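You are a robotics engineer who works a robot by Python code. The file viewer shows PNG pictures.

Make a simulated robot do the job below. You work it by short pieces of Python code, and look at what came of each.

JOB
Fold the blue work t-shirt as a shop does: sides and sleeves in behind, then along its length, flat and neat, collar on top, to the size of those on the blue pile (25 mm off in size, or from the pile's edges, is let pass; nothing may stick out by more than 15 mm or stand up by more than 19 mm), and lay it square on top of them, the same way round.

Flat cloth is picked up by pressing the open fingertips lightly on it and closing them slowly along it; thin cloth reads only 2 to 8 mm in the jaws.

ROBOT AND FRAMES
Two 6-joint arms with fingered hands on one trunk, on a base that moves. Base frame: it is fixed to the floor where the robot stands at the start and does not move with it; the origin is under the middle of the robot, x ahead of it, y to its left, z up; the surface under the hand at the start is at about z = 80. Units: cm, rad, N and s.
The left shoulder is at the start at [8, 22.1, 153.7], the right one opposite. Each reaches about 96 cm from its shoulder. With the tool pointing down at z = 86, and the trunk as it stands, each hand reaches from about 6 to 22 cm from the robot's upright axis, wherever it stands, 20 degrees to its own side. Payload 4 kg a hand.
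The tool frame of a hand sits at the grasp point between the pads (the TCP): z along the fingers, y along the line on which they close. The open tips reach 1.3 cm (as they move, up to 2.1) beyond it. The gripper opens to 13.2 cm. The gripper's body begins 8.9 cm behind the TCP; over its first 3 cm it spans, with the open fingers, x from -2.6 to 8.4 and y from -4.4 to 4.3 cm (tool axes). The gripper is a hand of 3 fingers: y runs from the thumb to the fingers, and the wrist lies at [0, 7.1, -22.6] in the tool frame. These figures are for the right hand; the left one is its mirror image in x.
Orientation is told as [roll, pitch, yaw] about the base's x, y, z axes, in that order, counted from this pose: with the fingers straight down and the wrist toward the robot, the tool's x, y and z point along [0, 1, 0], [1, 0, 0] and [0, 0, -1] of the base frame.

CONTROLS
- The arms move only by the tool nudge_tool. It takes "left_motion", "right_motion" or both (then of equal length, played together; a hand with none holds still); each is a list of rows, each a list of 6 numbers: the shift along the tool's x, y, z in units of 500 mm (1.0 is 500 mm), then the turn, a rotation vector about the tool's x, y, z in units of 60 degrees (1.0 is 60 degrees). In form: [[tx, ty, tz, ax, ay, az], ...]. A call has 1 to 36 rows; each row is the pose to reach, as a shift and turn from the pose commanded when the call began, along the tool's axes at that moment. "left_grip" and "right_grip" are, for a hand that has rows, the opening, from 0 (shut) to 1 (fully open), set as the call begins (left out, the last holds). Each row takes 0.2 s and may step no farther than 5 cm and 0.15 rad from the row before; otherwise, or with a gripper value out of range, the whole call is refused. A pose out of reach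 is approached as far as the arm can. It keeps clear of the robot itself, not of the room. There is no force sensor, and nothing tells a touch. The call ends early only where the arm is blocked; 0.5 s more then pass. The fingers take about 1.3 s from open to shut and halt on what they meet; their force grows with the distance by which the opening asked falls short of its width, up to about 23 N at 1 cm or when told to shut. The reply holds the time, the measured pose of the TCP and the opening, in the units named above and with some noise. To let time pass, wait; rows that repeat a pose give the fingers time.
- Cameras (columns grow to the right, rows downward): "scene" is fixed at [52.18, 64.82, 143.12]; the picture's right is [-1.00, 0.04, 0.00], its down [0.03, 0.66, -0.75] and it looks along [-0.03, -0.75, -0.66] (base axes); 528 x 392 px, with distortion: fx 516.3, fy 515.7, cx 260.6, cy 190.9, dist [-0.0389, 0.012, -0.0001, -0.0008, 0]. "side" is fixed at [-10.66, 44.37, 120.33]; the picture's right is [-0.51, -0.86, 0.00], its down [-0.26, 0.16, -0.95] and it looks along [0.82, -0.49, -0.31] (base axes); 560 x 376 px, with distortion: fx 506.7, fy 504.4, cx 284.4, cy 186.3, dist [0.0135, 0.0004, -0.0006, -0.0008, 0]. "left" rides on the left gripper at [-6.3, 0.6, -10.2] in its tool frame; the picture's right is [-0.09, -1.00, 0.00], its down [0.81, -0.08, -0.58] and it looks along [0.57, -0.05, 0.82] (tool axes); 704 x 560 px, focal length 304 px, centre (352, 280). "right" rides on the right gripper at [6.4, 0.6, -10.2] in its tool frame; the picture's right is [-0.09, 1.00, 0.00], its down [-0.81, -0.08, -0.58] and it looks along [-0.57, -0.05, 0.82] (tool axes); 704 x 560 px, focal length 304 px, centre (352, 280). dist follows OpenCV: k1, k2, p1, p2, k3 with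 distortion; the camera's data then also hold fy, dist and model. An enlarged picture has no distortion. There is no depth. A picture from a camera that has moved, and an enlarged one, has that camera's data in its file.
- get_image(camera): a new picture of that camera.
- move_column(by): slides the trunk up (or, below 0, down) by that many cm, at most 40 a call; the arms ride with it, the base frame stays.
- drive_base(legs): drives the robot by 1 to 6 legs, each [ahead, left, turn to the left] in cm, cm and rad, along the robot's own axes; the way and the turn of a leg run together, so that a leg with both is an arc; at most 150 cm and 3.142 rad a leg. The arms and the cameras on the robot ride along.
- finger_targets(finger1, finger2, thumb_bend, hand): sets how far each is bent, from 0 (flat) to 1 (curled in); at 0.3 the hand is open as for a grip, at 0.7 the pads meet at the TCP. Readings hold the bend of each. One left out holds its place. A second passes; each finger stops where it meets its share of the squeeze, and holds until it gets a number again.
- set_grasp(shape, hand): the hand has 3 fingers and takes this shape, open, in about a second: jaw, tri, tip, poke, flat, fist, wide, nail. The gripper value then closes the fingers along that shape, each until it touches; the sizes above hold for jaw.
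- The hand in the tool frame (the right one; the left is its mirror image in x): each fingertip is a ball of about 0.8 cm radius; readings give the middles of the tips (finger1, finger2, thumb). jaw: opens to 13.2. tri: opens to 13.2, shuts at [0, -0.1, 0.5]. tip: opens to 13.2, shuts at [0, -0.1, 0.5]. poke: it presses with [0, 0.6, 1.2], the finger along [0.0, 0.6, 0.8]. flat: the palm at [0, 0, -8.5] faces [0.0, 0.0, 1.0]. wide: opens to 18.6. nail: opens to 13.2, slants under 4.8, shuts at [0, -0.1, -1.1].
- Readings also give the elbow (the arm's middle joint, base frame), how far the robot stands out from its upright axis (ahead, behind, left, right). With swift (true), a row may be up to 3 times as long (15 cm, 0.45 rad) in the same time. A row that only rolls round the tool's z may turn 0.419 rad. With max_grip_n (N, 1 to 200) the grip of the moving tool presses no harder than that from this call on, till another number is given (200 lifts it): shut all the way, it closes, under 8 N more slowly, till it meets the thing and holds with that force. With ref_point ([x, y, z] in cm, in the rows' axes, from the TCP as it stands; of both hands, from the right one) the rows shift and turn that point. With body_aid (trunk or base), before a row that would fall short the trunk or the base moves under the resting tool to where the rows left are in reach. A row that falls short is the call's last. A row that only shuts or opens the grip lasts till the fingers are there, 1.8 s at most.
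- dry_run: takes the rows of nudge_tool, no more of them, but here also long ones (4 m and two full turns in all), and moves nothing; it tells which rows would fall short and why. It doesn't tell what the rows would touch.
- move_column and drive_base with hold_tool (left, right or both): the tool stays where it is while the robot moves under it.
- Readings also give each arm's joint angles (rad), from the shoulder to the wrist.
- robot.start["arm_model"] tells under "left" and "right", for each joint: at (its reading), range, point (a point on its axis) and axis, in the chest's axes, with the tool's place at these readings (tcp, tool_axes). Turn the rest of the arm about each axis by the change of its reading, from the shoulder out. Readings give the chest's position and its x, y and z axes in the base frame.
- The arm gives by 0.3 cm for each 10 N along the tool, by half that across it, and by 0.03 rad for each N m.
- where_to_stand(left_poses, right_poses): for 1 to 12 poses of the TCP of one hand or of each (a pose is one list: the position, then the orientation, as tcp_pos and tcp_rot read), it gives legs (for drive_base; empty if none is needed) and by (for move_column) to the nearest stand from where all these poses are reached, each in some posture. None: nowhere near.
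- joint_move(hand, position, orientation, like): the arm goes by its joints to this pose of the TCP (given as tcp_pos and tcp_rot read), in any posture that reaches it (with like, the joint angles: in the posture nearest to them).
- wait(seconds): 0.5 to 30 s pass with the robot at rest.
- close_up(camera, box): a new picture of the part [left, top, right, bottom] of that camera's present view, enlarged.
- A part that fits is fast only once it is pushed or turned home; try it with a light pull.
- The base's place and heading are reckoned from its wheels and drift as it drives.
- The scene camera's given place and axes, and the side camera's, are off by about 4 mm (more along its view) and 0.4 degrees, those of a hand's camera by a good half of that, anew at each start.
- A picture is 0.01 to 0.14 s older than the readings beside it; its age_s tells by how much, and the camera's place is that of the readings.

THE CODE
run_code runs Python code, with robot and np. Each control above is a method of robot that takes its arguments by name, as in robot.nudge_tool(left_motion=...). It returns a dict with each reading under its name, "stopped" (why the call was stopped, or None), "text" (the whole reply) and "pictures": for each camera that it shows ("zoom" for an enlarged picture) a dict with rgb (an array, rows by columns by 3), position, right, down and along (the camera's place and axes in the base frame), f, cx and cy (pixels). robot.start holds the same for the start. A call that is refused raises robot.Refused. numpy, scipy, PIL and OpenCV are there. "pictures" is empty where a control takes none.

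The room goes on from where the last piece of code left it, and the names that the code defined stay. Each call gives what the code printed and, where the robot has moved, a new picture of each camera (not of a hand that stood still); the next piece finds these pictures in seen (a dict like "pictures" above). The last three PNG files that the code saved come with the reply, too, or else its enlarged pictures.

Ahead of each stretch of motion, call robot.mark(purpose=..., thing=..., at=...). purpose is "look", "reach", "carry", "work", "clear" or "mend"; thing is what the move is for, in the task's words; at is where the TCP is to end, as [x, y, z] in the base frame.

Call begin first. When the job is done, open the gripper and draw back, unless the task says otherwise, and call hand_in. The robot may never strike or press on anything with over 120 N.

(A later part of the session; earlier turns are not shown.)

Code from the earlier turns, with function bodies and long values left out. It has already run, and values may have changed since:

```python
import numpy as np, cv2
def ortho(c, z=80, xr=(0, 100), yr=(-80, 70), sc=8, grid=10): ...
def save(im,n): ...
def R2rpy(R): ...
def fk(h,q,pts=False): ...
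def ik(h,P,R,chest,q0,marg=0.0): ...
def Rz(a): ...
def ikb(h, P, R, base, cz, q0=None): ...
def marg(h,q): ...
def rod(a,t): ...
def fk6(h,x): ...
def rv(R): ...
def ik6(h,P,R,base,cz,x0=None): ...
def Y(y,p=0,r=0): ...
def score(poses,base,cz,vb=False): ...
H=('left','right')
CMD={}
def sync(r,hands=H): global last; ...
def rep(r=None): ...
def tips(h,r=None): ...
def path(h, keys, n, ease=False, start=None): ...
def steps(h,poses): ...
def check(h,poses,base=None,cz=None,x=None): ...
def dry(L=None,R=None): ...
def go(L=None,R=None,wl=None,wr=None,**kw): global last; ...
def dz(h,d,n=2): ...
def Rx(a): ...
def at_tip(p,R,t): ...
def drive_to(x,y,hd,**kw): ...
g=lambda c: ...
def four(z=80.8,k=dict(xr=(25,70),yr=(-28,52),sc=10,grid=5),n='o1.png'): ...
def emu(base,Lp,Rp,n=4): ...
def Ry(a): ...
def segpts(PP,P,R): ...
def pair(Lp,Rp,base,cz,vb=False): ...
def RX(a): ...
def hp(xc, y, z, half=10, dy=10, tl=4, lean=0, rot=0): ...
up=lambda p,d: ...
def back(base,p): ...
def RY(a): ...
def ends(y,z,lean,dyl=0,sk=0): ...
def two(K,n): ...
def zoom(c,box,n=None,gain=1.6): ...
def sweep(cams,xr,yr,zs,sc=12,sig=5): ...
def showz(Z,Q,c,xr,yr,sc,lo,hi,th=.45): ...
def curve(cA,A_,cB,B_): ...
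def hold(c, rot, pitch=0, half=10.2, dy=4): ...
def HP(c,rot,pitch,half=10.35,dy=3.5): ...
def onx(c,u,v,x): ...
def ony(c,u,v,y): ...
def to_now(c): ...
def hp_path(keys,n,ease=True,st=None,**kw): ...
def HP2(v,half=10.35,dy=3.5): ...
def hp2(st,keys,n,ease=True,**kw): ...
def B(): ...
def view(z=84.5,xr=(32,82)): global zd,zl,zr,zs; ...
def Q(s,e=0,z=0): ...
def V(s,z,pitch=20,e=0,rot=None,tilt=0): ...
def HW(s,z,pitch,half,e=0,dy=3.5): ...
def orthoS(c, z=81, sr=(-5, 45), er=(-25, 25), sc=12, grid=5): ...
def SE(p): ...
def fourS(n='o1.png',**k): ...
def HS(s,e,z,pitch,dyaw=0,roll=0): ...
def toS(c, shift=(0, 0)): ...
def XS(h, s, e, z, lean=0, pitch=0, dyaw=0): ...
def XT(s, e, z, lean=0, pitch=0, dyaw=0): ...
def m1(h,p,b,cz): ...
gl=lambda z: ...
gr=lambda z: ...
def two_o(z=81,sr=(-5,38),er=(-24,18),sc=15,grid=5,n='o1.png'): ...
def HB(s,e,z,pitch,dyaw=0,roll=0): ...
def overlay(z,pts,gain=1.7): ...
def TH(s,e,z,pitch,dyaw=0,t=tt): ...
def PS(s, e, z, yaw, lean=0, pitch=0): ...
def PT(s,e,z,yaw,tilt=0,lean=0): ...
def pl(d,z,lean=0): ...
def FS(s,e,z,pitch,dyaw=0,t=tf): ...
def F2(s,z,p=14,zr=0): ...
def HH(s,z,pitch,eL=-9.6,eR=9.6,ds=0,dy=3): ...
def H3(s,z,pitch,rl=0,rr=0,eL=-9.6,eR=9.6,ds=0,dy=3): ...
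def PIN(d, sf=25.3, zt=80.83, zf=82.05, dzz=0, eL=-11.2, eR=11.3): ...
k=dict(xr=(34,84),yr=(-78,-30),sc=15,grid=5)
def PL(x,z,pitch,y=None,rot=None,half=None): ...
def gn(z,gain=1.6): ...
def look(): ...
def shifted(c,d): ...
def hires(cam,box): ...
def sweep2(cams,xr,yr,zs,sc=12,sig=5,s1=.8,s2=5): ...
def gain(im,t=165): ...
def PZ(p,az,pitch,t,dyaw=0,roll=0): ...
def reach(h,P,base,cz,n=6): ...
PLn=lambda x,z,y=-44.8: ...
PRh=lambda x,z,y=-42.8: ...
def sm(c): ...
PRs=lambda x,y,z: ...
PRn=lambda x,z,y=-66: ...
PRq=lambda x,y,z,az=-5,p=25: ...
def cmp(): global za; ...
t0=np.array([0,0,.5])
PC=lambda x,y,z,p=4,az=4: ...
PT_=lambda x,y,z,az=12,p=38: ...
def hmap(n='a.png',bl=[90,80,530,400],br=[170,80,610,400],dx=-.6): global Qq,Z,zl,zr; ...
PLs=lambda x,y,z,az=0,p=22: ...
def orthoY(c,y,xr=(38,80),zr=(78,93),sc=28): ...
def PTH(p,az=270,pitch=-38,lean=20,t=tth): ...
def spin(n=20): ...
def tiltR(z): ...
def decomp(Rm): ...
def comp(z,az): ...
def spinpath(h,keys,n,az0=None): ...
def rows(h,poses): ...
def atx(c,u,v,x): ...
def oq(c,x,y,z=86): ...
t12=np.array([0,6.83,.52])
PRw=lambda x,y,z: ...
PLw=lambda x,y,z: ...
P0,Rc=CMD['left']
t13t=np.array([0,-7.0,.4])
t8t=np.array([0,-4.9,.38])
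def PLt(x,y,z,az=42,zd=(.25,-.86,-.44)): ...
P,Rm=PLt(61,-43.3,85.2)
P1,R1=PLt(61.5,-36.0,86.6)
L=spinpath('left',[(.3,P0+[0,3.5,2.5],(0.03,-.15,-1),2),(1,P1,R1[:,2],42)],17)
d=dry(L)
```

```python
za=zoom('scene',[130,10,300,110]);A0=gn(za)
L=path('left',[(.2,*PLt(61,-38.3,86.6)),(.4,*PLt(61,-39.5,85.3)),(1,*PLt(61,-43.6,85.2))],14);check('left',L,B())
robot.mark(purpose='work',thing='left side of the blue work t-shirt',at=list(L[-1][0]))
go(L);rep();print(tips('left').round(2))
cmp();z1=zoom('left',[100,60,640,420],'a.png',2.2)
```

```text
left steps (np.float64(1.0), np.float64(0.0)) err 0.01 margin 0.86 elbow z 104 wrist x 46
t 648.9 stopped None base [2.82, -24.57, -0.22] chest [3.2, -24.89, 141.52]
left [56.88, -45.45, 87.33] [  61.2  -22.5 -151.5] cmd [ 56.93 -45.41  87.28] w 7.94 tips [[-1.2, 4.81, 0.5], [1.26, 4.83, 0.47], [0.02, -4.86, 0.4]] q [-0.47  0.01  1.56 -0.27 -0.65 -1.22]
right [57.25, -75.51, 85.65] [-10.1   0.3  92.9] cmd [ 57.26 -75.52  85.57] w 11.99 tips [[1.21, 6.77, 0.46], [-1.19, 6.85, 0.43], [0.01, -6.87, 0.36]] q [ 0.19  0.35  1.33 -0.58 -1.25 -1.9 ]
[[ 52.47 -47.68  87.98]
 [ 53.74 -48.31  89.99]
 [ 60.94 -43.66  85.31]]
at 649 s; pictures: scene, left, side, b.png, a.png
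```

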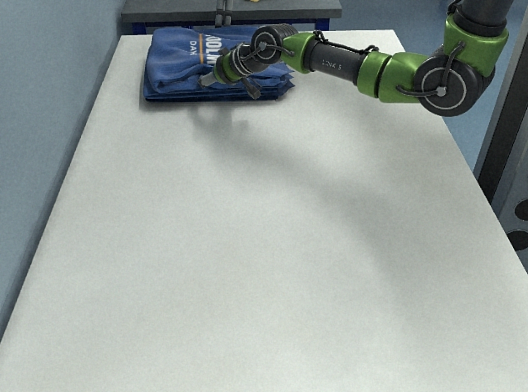

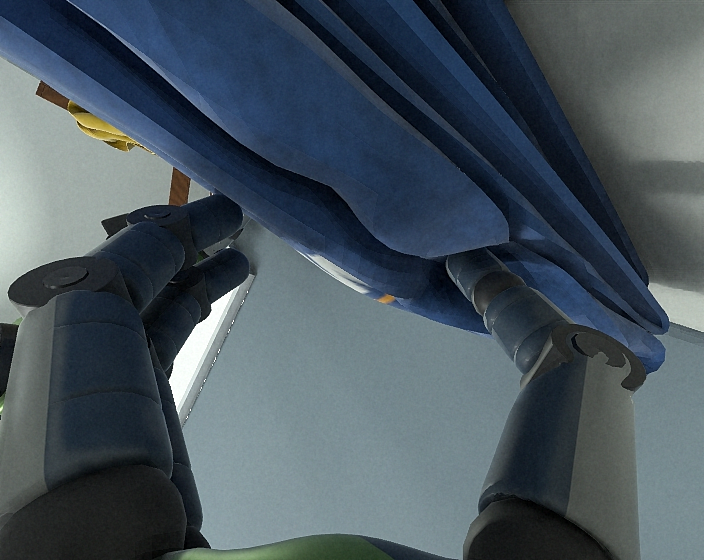

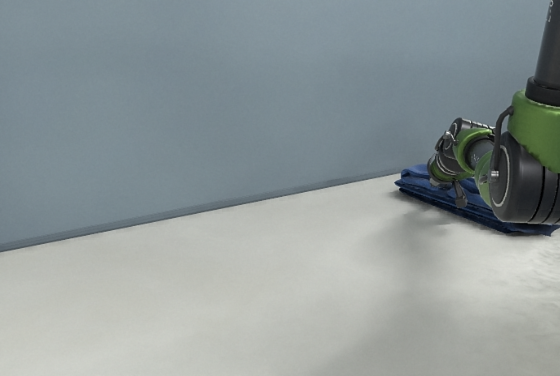

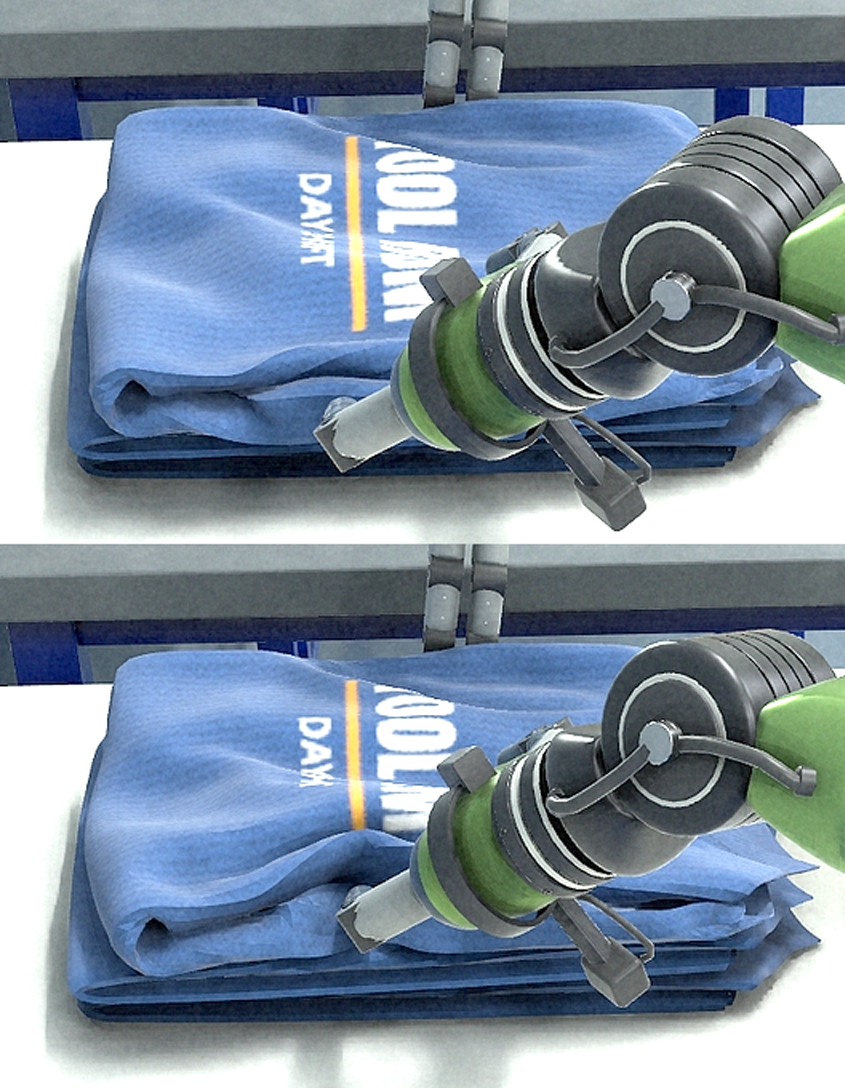

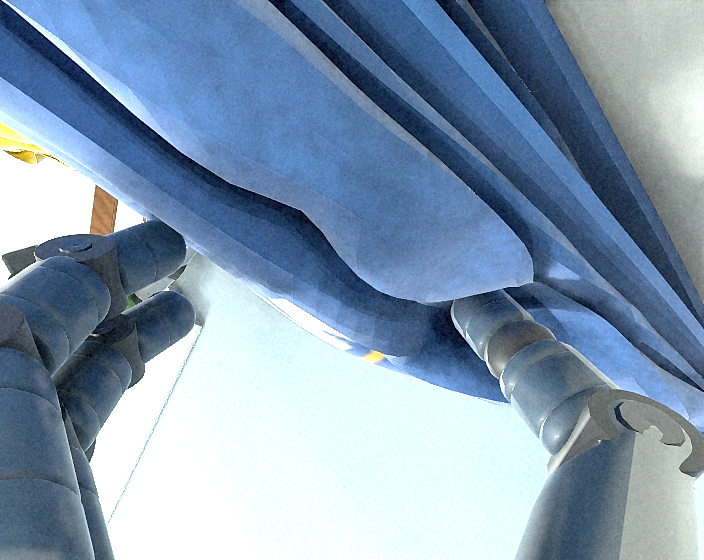

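```python
A0=gn(za)
L=path('left',[(.2,*PLt(61,-43.1,85.8)),(.6,*PLt(61,-38.5,86.6)),(1,*PLt(56,-32,88))],12);check('left',L,B())
robot.mark(purpose='clear',thing='left side of the blue work t-shirt',at=list(L[-1][0]))
go(L);rep();print(tips('left').round(2))
cmp();save(np.vstack([orthoY(g('left'),-40.5,xr=(44,80),zr=(79,91),sc=32),orthoY(g('left'),-48.5,xr=(44,80),zr=(84,91),sc=32)]),'a.png');print(g('left')['position'])
```

```text
left steps (np.float64(2.19), np.float64(0.0)) err 0.00 margin 0.65 elbow z 104 wrist x 46
t 651.8 stopped None base [2.82, -24.57, -0.22] chest [3.12, -24.84, 141.52]
left [51.85, -33.93, 90.14] [  61.3  -22.6 -151.6] cmd [ 51.93 -33.81  90.08] w 7.9 tips [[-1.2, 4.81, 0.5], [1.26, 4.83, 0.47], [0.02, -4.86, 0.4]] q [-0.26 -0.28  1.92  0.01 -0.69 -1.58]
right [57.22, -75.49, 85.65] [-10.1   0.3  92.9] cmd [ 57.26 -75.52  85.57] w 11.99 tips [[1.21, 6.77, 0.46], [-1.19, 6.85, 0.43], [0.01, -6.87, 0.36]] q [ 0.19  0.36  1.33 -0.58 -1.25 -1.9 ]
[[ 47.44 -36.16  90.79]
 [ 48.71 -36.79  92.81]
 [ 55.91 -32.14  88.11]]
[ 45.48 -23.76  89.69]
at 652 s; pictures: scene, left, side, b.png, a.png
```

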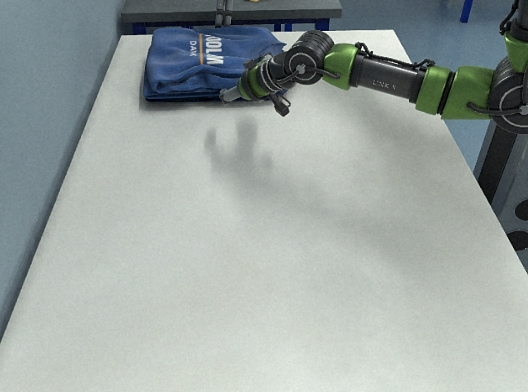

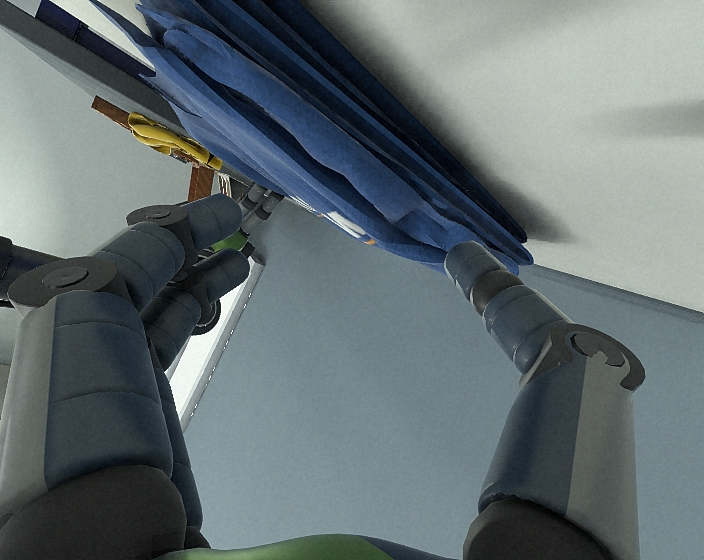

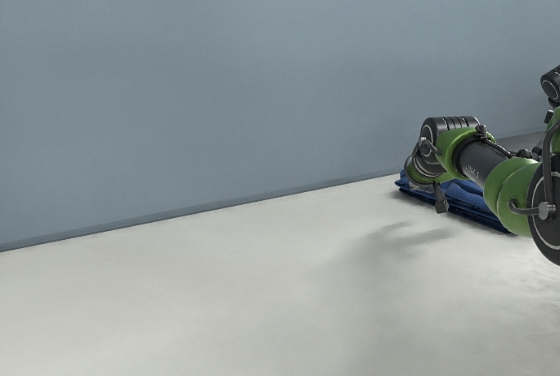

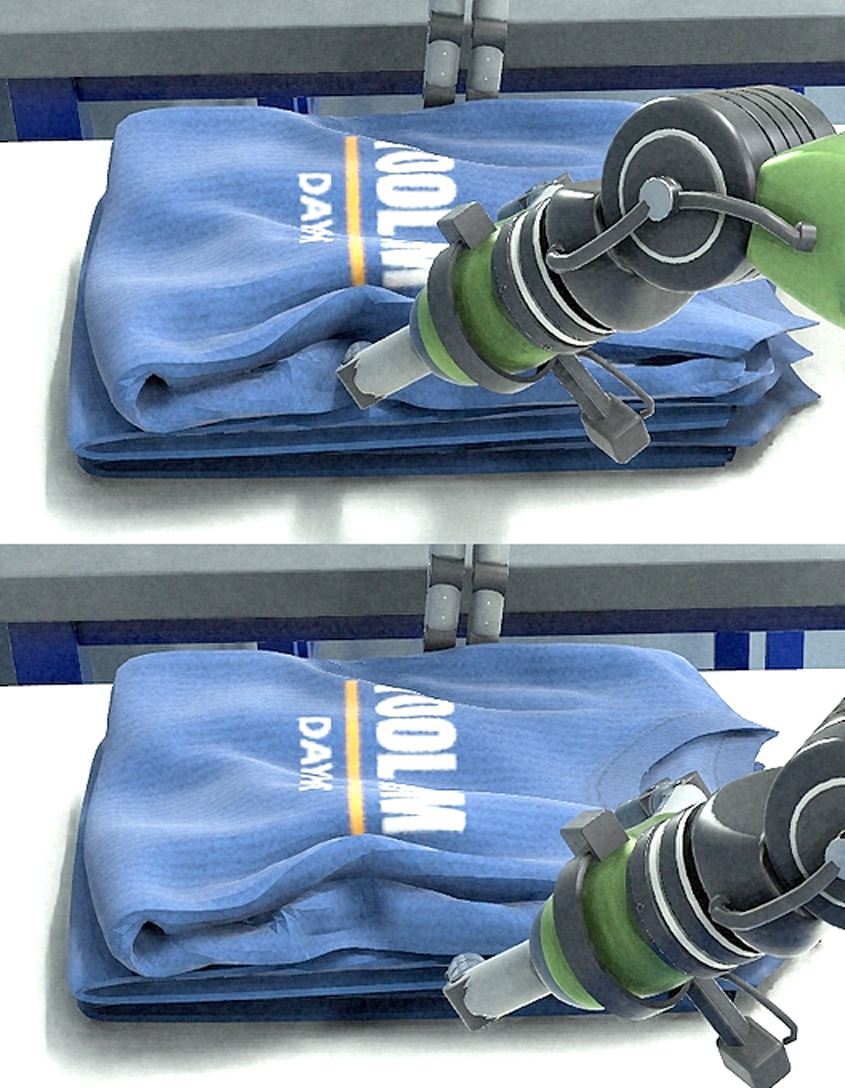

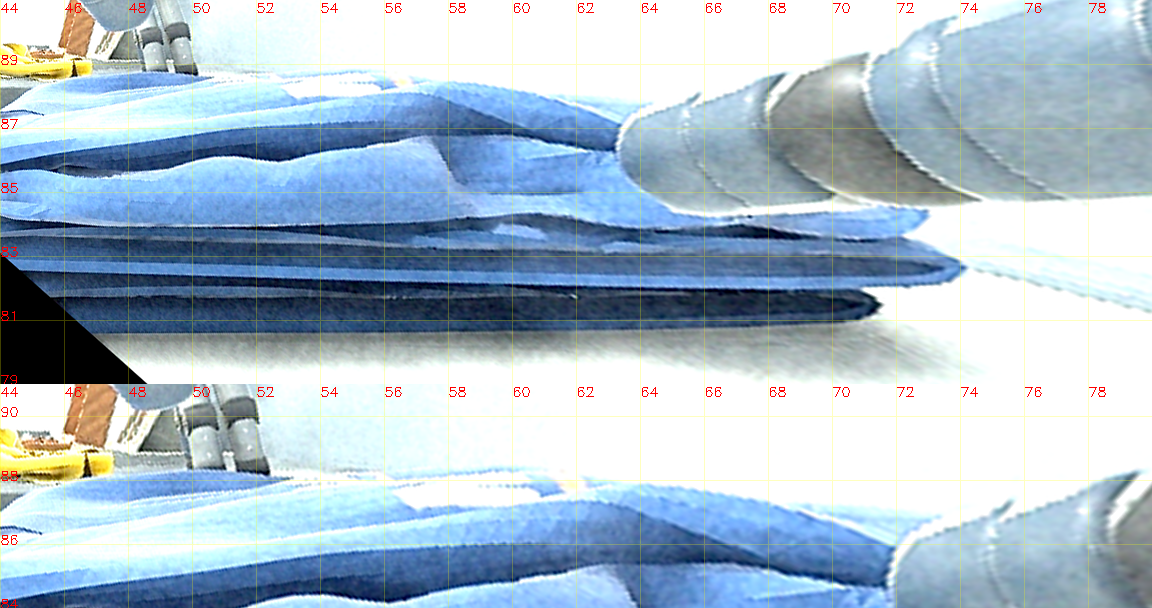

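```python
P0=CMD['left'][0];P1,R1=PZ((60,-42.5,98),-8,15,t0)
L=spinpath('left',[(.4,P0+[2,-1,6],(.25,-.6,-.75),25),(1,P1,R1[:,2],-8)],15);check('left',L,B())
robot.mark(purpose='mend',thing='left side of the blue work t-shirt',at=list(P1))
go(L,wl=13.2);rep()
zl=hires('left',[60,40,560,440]);save(gn(zl,2),'a.png')
save(gain(ortho(g('left'),z=86,xr=(38,78),yr=(-72,-34),sc=20,grid=2),140),'b.png');look.__name__;cmp()
```

```text
left steps (np.float64(1.34), np.float64(0.116)) err 0.00 margin 0.48 elbow z 104 wrist x 47
t 655.4 stopped None base [2.82, -24.57, -0.22] chest [3.25, -24.98, 141.52]
left [59.79, -42.66, 98.5] [ -0.1  14.8 171.8] cmd [ 59.87 -42.48  98.48] w 13.13 tips [[-1.34, 7.51, 0.48], [1.19, 7.45, 0.59], [0.03, -7.49, 0.36]] q [-0.63  0.32  1.71 -0.59 -1.26 -2.48]
right [57.25, -75.56, 85.62] [-10.1   0.3  92.9] cmd [ 57.26 -75.52  85.57] w 11.99 tips [[1.21, 6.77, 0.46], [-1.19, 6.85, 0.43], [0.01, -6.87, 0.36]] q [ 0.19  0.35  1.34 -0.58 -1.25 -1.91]
at 655 s; pictures: scene, left, side, a.png, b.png
```

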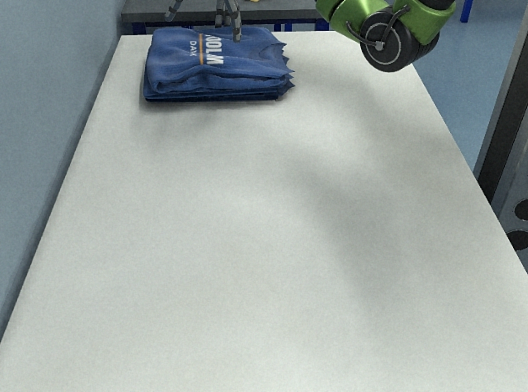

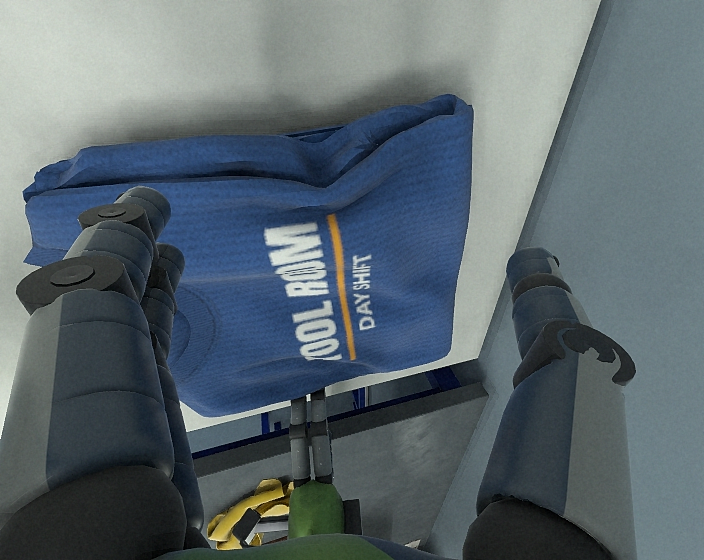

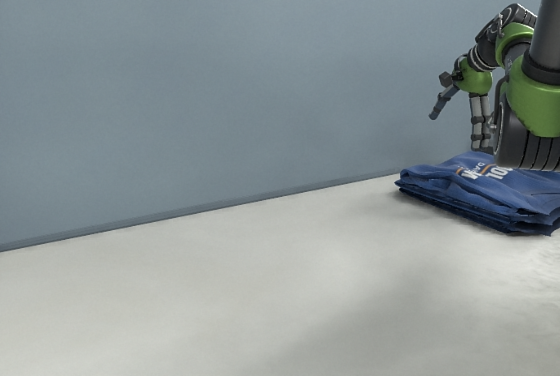

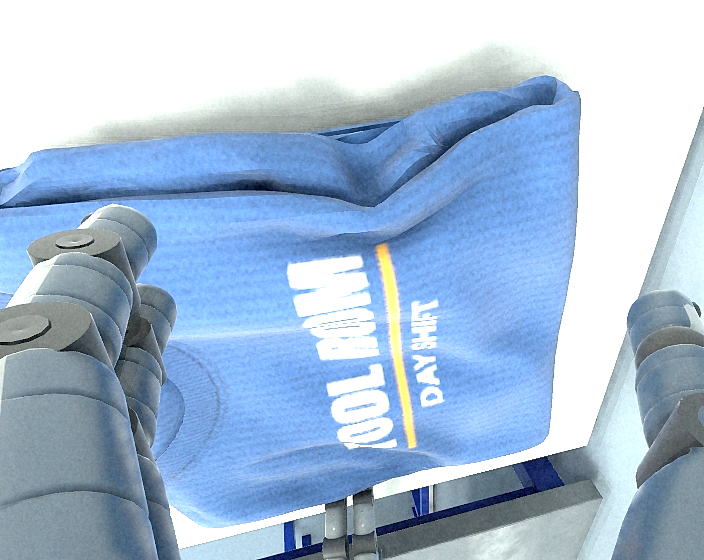

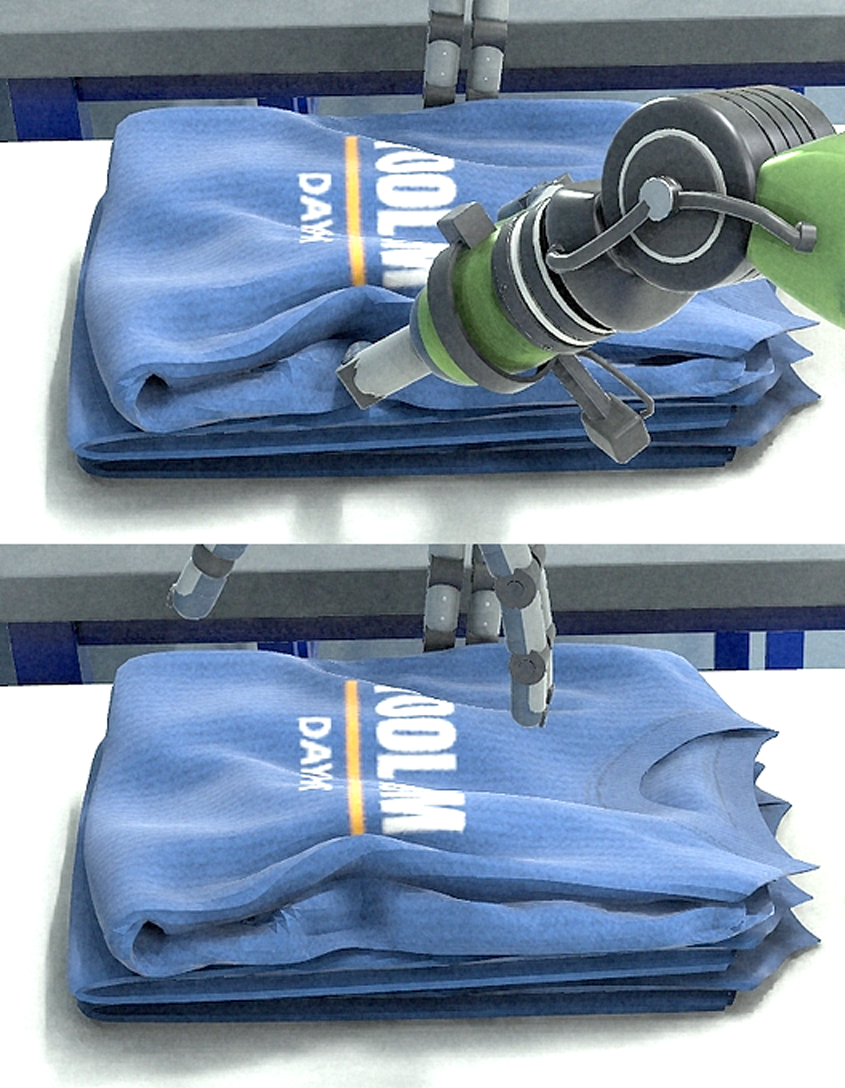

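```python
kk=dict(xr=(38,78),yr=(-54,-34),sc=22,grid=2)
save(np.hstack([gain(ortho(g('left'),z=z,**kk),140) for z in(83.4,85.3,87.3)]),'a.png');print(g('left')['position'])
```

```text
[ 57.57 -35.97 108.16]
at 655 s; pictures: a.png
```

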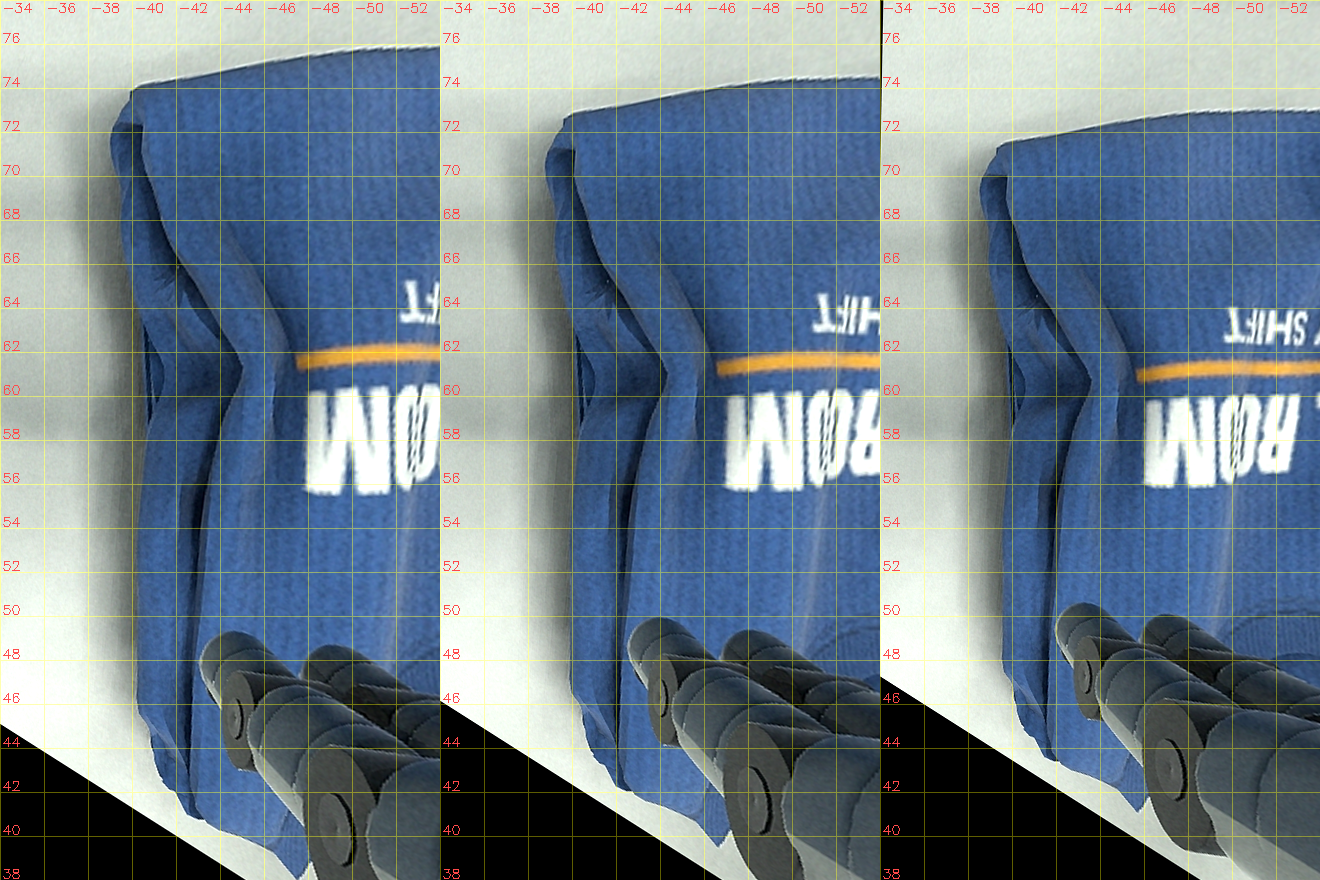

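```python
A0=gn(za)
L=path('left',[(.6,*PLs(60.6,-46.5,89.5,-5,25)),(1,*PLs(60.6,-46.4,86.1,-5,25))],9,ease=True);check('left',L,B())
robot.mark(purpose='mend',thing='left side of the blue work t-shirt',at=list(PLs(60.6,-43.6,86,-5,25)[0]))
go(L,wl=10);print(tips('left').round(2))
L=path('left',[(1,*PLs(60.6,-43.5,85.9,-5,25))],8,ease=True)
go(L);print(tips('left').round(2))
cmp();save(gain(ortho(g('left'),z=85.8,xr=(44,78),yr=(-54,-34),sc=22,grid=2),140),'a.png')
```

```text
left steps (np.float64(2.26), np.float64(0.047)) err 0.01 margin 0.57 elbow z 107 wrist x 50
[[ 60.6  -45.38  86.19]
 [ 60.49 -47.67  86.26]
 [ 71.   -47.55  91.27]]
[[ 60.61 -42.53  86.12]
 [ 60.44 -44.97  86.08]
 [ 71.03 -44.68  91.15]]
at 660 s; pictures: scene, left, side, b.png, a.png
```

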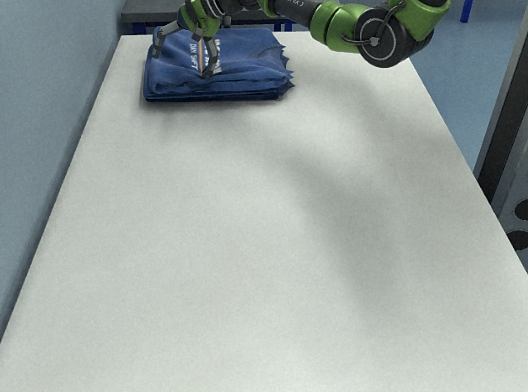

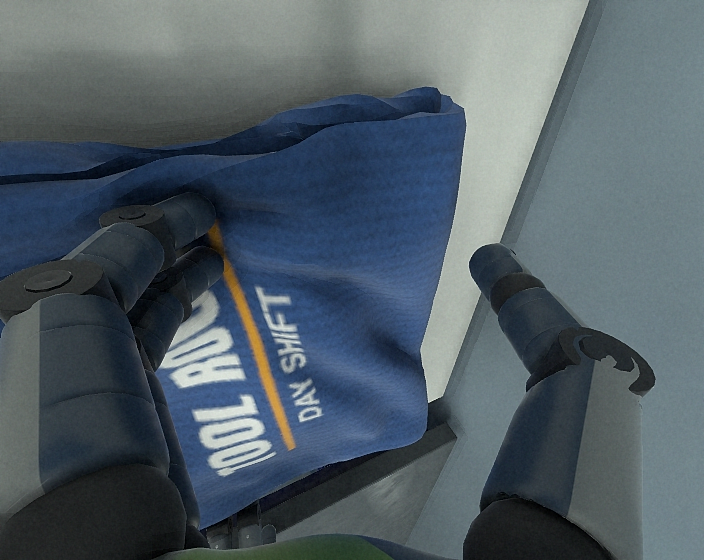

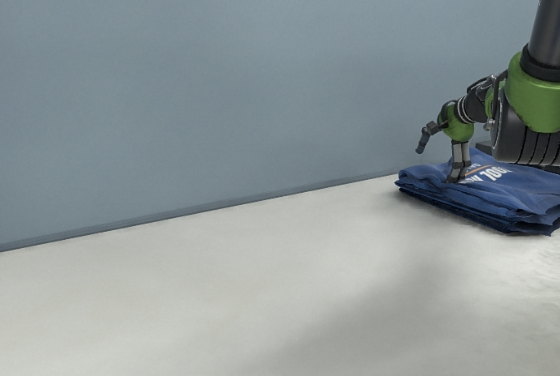

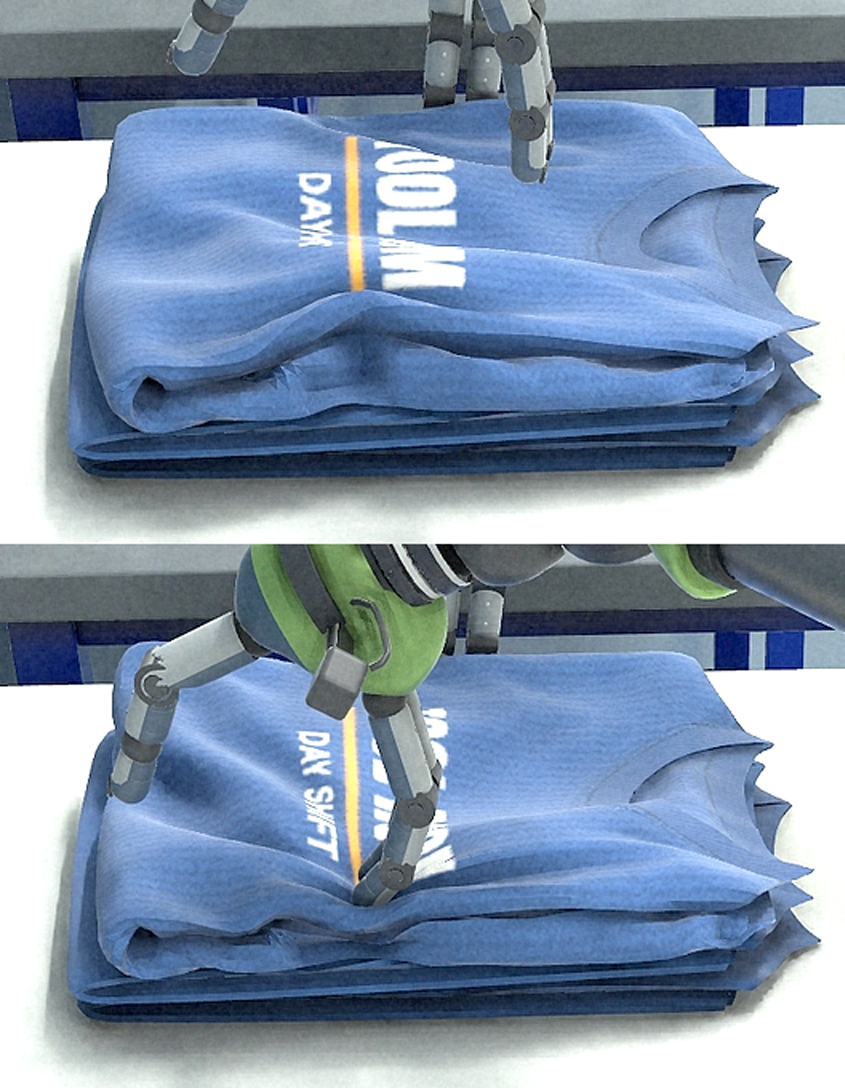

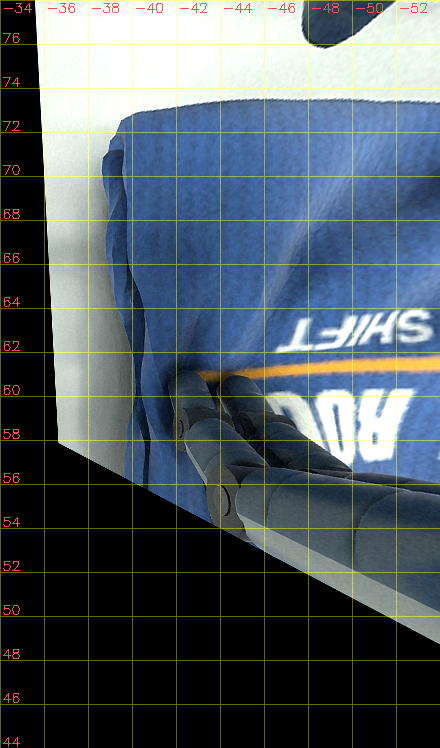

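```python
A0=gn(za)
PRw=lambda x,y,z,p=10: PTH((x,y,z),az=273,pitch=p,lean=8,t=t12)
R=path('right',[(.15,*PRw(57,-69.8,85.6,0)),(.4,*PRw(58,-69,89.7,4)),(.75,*PRw(60,-62.8,89.7)),(1,*PRw(60,-62.5,86.5))],14);check('right',R,B())
robot.mark(purpose='work',thing='right side of the blue work t-shirt',at=list(PRw(60,-65,86.2)[0]))
go(R=R);print(tips('right').round(2))
za=zoom('scene',[130,10,300,110]);save(gn(za),'a.png')
```

```text
right steps (np.float64(1.82), np.float64(0.028)) err 0.01 margin 0.56 elbow z 108 wrist x 57
[[ 58.76 -62.65  86.44]
 [ 61.13 -62.44  86.8 ]
 [ 60.31 -75.99  89.12]]
at 664 s; pictures: scene, right, side, a.png
```

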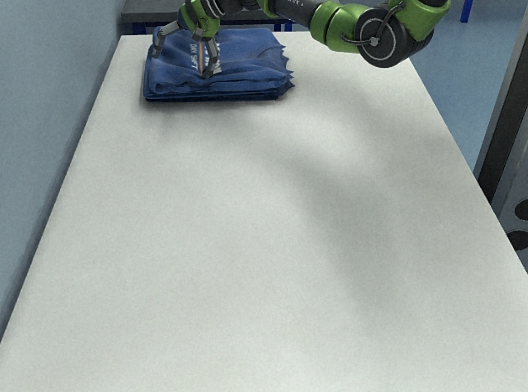

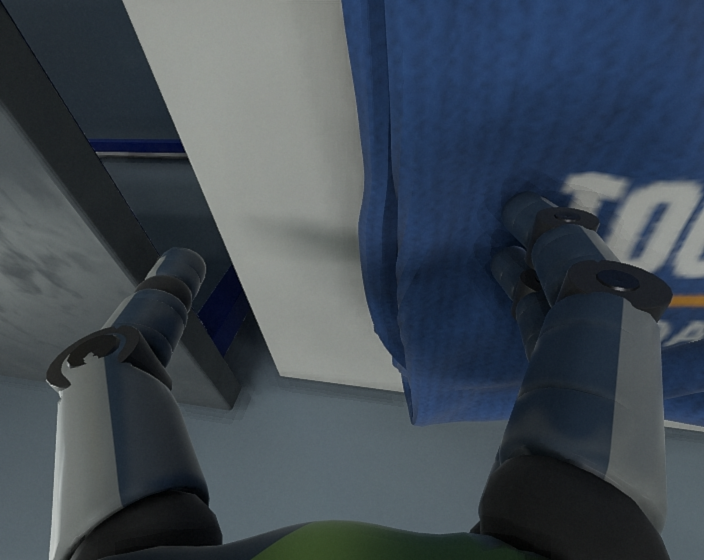

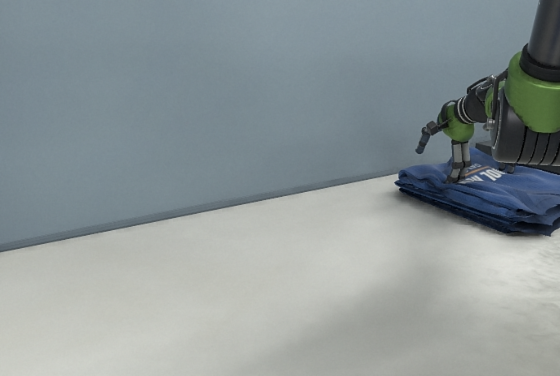

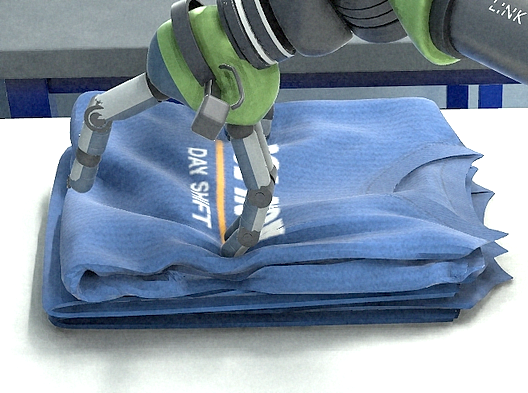

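```python
R=path('right',[(.25,*PRw(60,-62.7,86.1)),(1,*PRw(60,-64.8,86.0))],7);check('right',R,B())
go(R=R);print(tips('right').round(2),tips('left').round(2))
za=zoom('scene',[130,10,300,110]);A0=gn(za)
PL1,RL1=PZ((58,-42.5,99),-5,12,t0);PR1,RR1=PTH((52,-64,99),az=273,pitch=0,lean=15,t=t0)
L=path('left',[(.35,CMD['left'][0]+[0,0,4],CMD['left'][1]),(1,PL1,RL1)],10,ease=True)
R=path('right',[(.35,CMD['right'][0]+[0,0,4],CMD['right'][1]),(1,*PTH((62,-66,100),az=273,pitch=-12,lean=18,t=t0))],10,ease=True)
check('left',L,B());check('right',R,B())
robot.mark(purpose='clear',thing='blue work t-shirt',at=list(PL1))
go(L,R,wl=13.2);rep();cmp()
save(np.hstack([gain(ortho(g('left'),z=86,**k),140),gain(ortho(g('right'),z=86,**k),140)]),'a.png')
zb=zoom('side',[390,135,560,240],'c.png')
```

```text
right steps (np.float64(0.58), np.float64(0.0)) err 0.01 margin 0.63 elbow z 108 wrist x 57
[[ 58.76 -64.94  86.02]
 [ 61.13 -64.73  86.38]
 [ 60.31 -78.28  88.68]] [[ 60.58 -42.51  86.11]
 [ 60.46 -44.85  85.99]
 [ 71.   -44.66  91.14]]
left steps (np.float64(2.03), np.float64(0.05)) err 0.01 margin 0.55 elbow z 107 wrist x 50
right steps (np.float64(1.98), np.float64(0.091)) err 0.00 margin 0.39 elbow z 108 wrist x 57
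t 668.2 stopped None base [2.82, -24.57, -0.22] chest [3.26, -24.97, 141.52]
left [57.79, -42.67, 99.5] [  0.   12.1 174.8] cmd [ 57.9  -42.49  99.49] w 13.2 tips [[-1.2, 7.41, 0.47], [1.13, 7.39, 0.5], [0.02, -7.44, 0.36]] q [-0.66  0.33  1.74 -0.61 -1.37 -2.45]
right [61.79, -66.15, 100.55] [-18.2 -10.5  96.3] cmd [ 61.85 -66.1  100.47] w 12.03 tips [[1.22, 6.79, 0.64], [-1.19, 6.85, 0.43], [0.01, -6.87, 0.36]] q [ 0.1   0.43  1.67 -0.36 -1.62 -1.96]
at 668 s; pictures: scene, right, left, side, b.png, a.png, c.png
```

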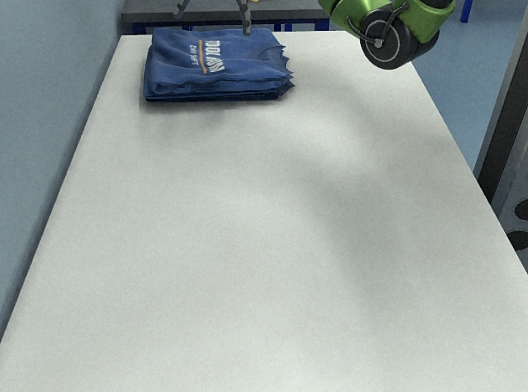

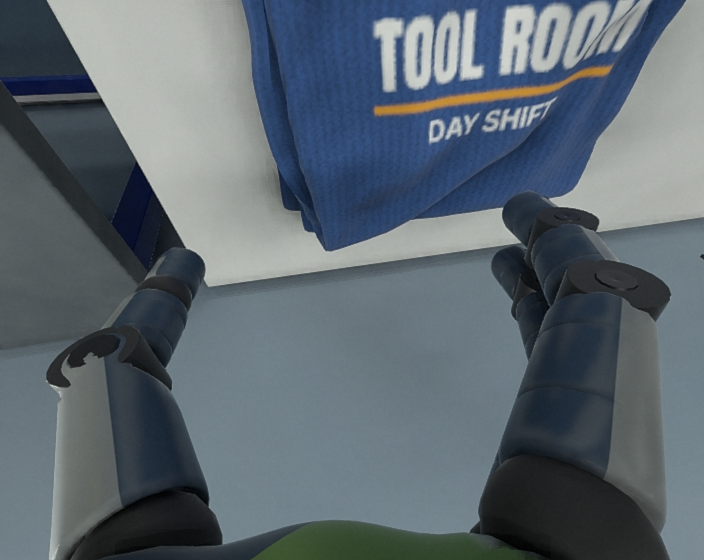

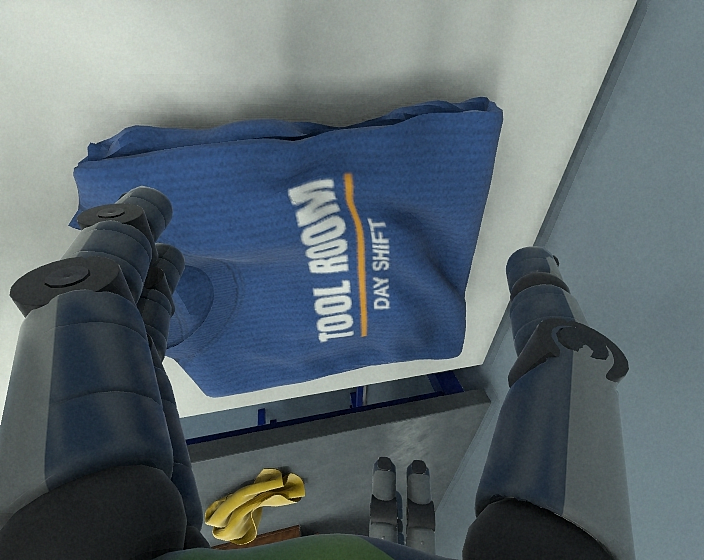

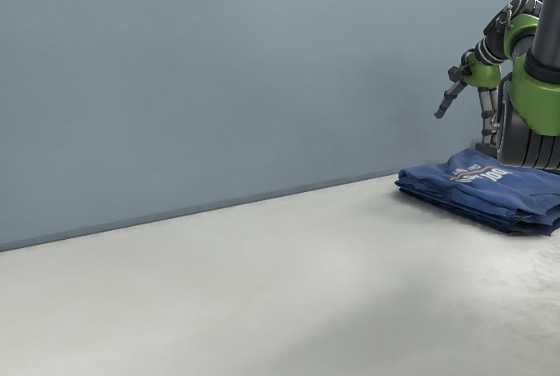

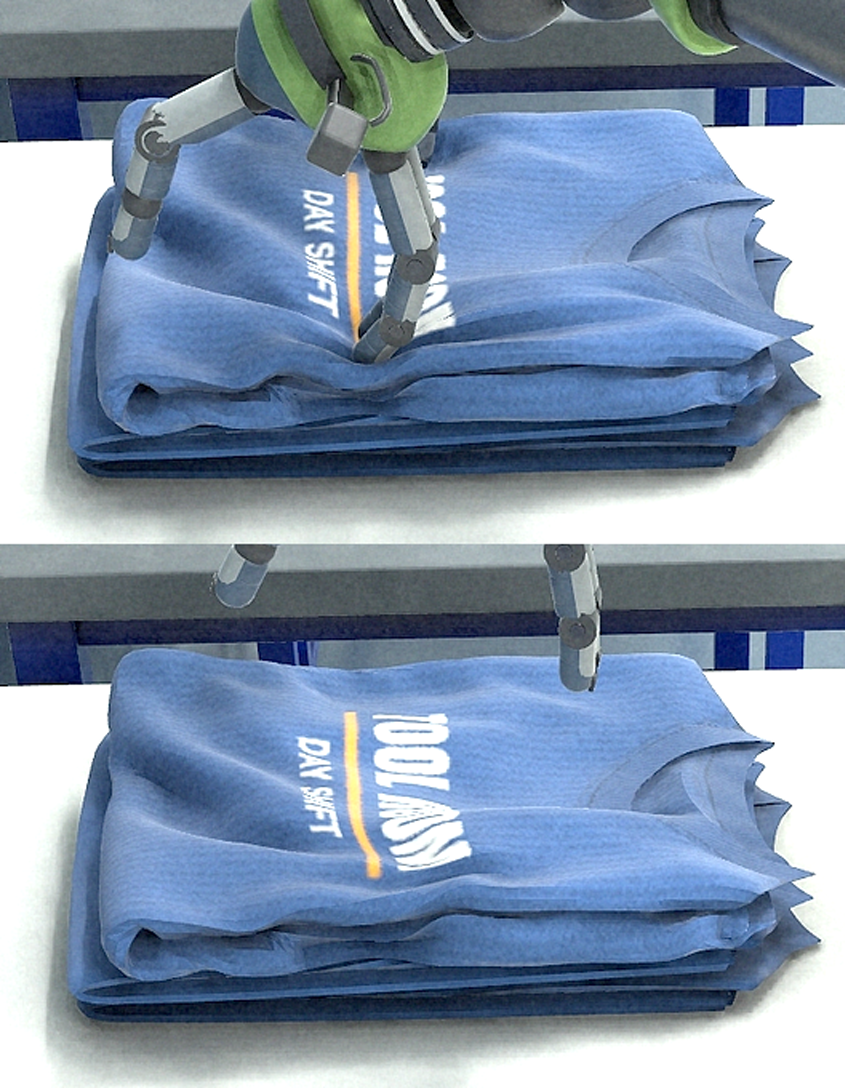

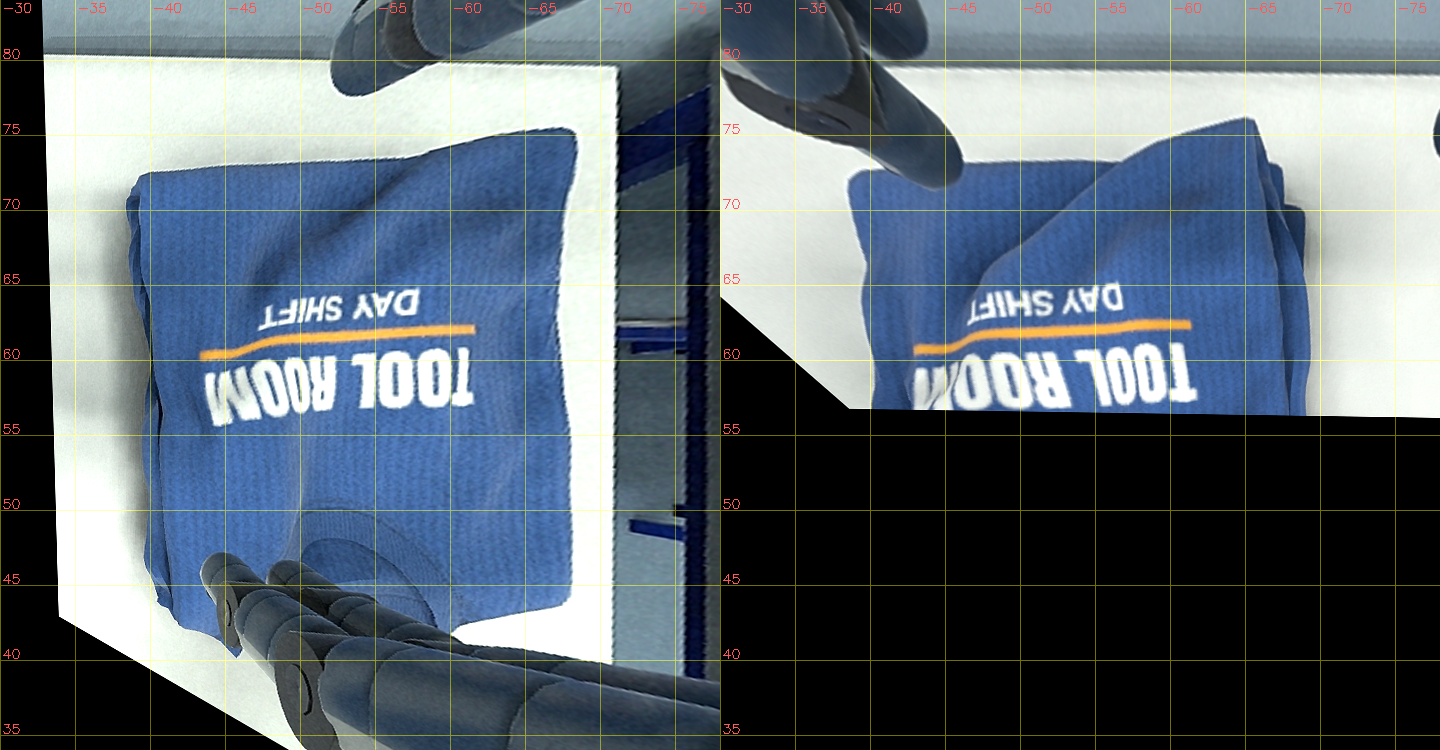

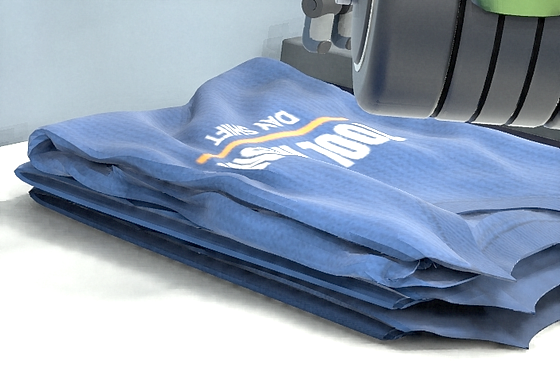

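```python
A0=gn(za)
PRw=lambda x,y,z,p=10,ln=22: PTH((x,y,z),az=273,pitch=p,lean=ln,t=t12)
L=path('left',[(.65,*PLn(69.8,90.3,-46)),(1,*PLn(70,85.55,-46))],12,ease=True)
R=path('right',[(.65,*PRw(69.5,-62,91)),(1,*PRw(70,-62.3,86.2))],12,ease=True)
check('left',L,B());check('right',R,B());d=dry(L,R);print(d['text'][:200])
if 'short' not in d['text']:
    robot.mark(purpose='work',thing='nose of the blue work t-shirt',at=list(PLn(71.8,85.5,-45.8)[0]))
    go(L,R,wl=10)
    for h in H: print(tips(h).round(2))
    L=path('left',[(1,*PLn(71.8,85.5,-45.9))],7,ease=True);R=path('right',[(1,*PRw(69.8,-63.5,86.05))],7,ease=True)
    go(L,R)
    for h in H: print(tips(h).round(2))
    cmp();look()
```

```text
left steps (np.float64(3.17), np.float64(0.099)) err 0.00 margin 0.33 elbow z 107 wrist x 58
right steps (np.float64(1.74), np.float64(0.072)) err 0.00 margin 0.43 elbow z 109 wrist x 61
every row is in reach
left fingertips at the last pose, as now bent (base frame): [[69.3, -44.4, 84.8], [68.2, -46.6, 84.8], [79.7, -51.3, 93.0]]
right fingertips at the last pose, as now bent (base f
[[ 70.6  -45.16  85.7 ]
 [ 69.35 -47.22  85.67]
 [ 78.63 -50.73  92.15]]
[[ 68.89 -62.43  85.77]
 [ 71.04 -62.21  86.85]
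 [ 69.65 -75.76  88.9 ]]
[[ 72.32 -45.15  85.59]
 [ 71.21 -47.3   85.68]
 [ 80.38 -50.71  92.01]]
[[ 68.73 -63.54  85.77]
 [ 70.89 -63.36  86.74]
 [ 69.5  -76.91  88.75]]
at 673 s; pictures: scene, right, left, side, b.png, a.png
```

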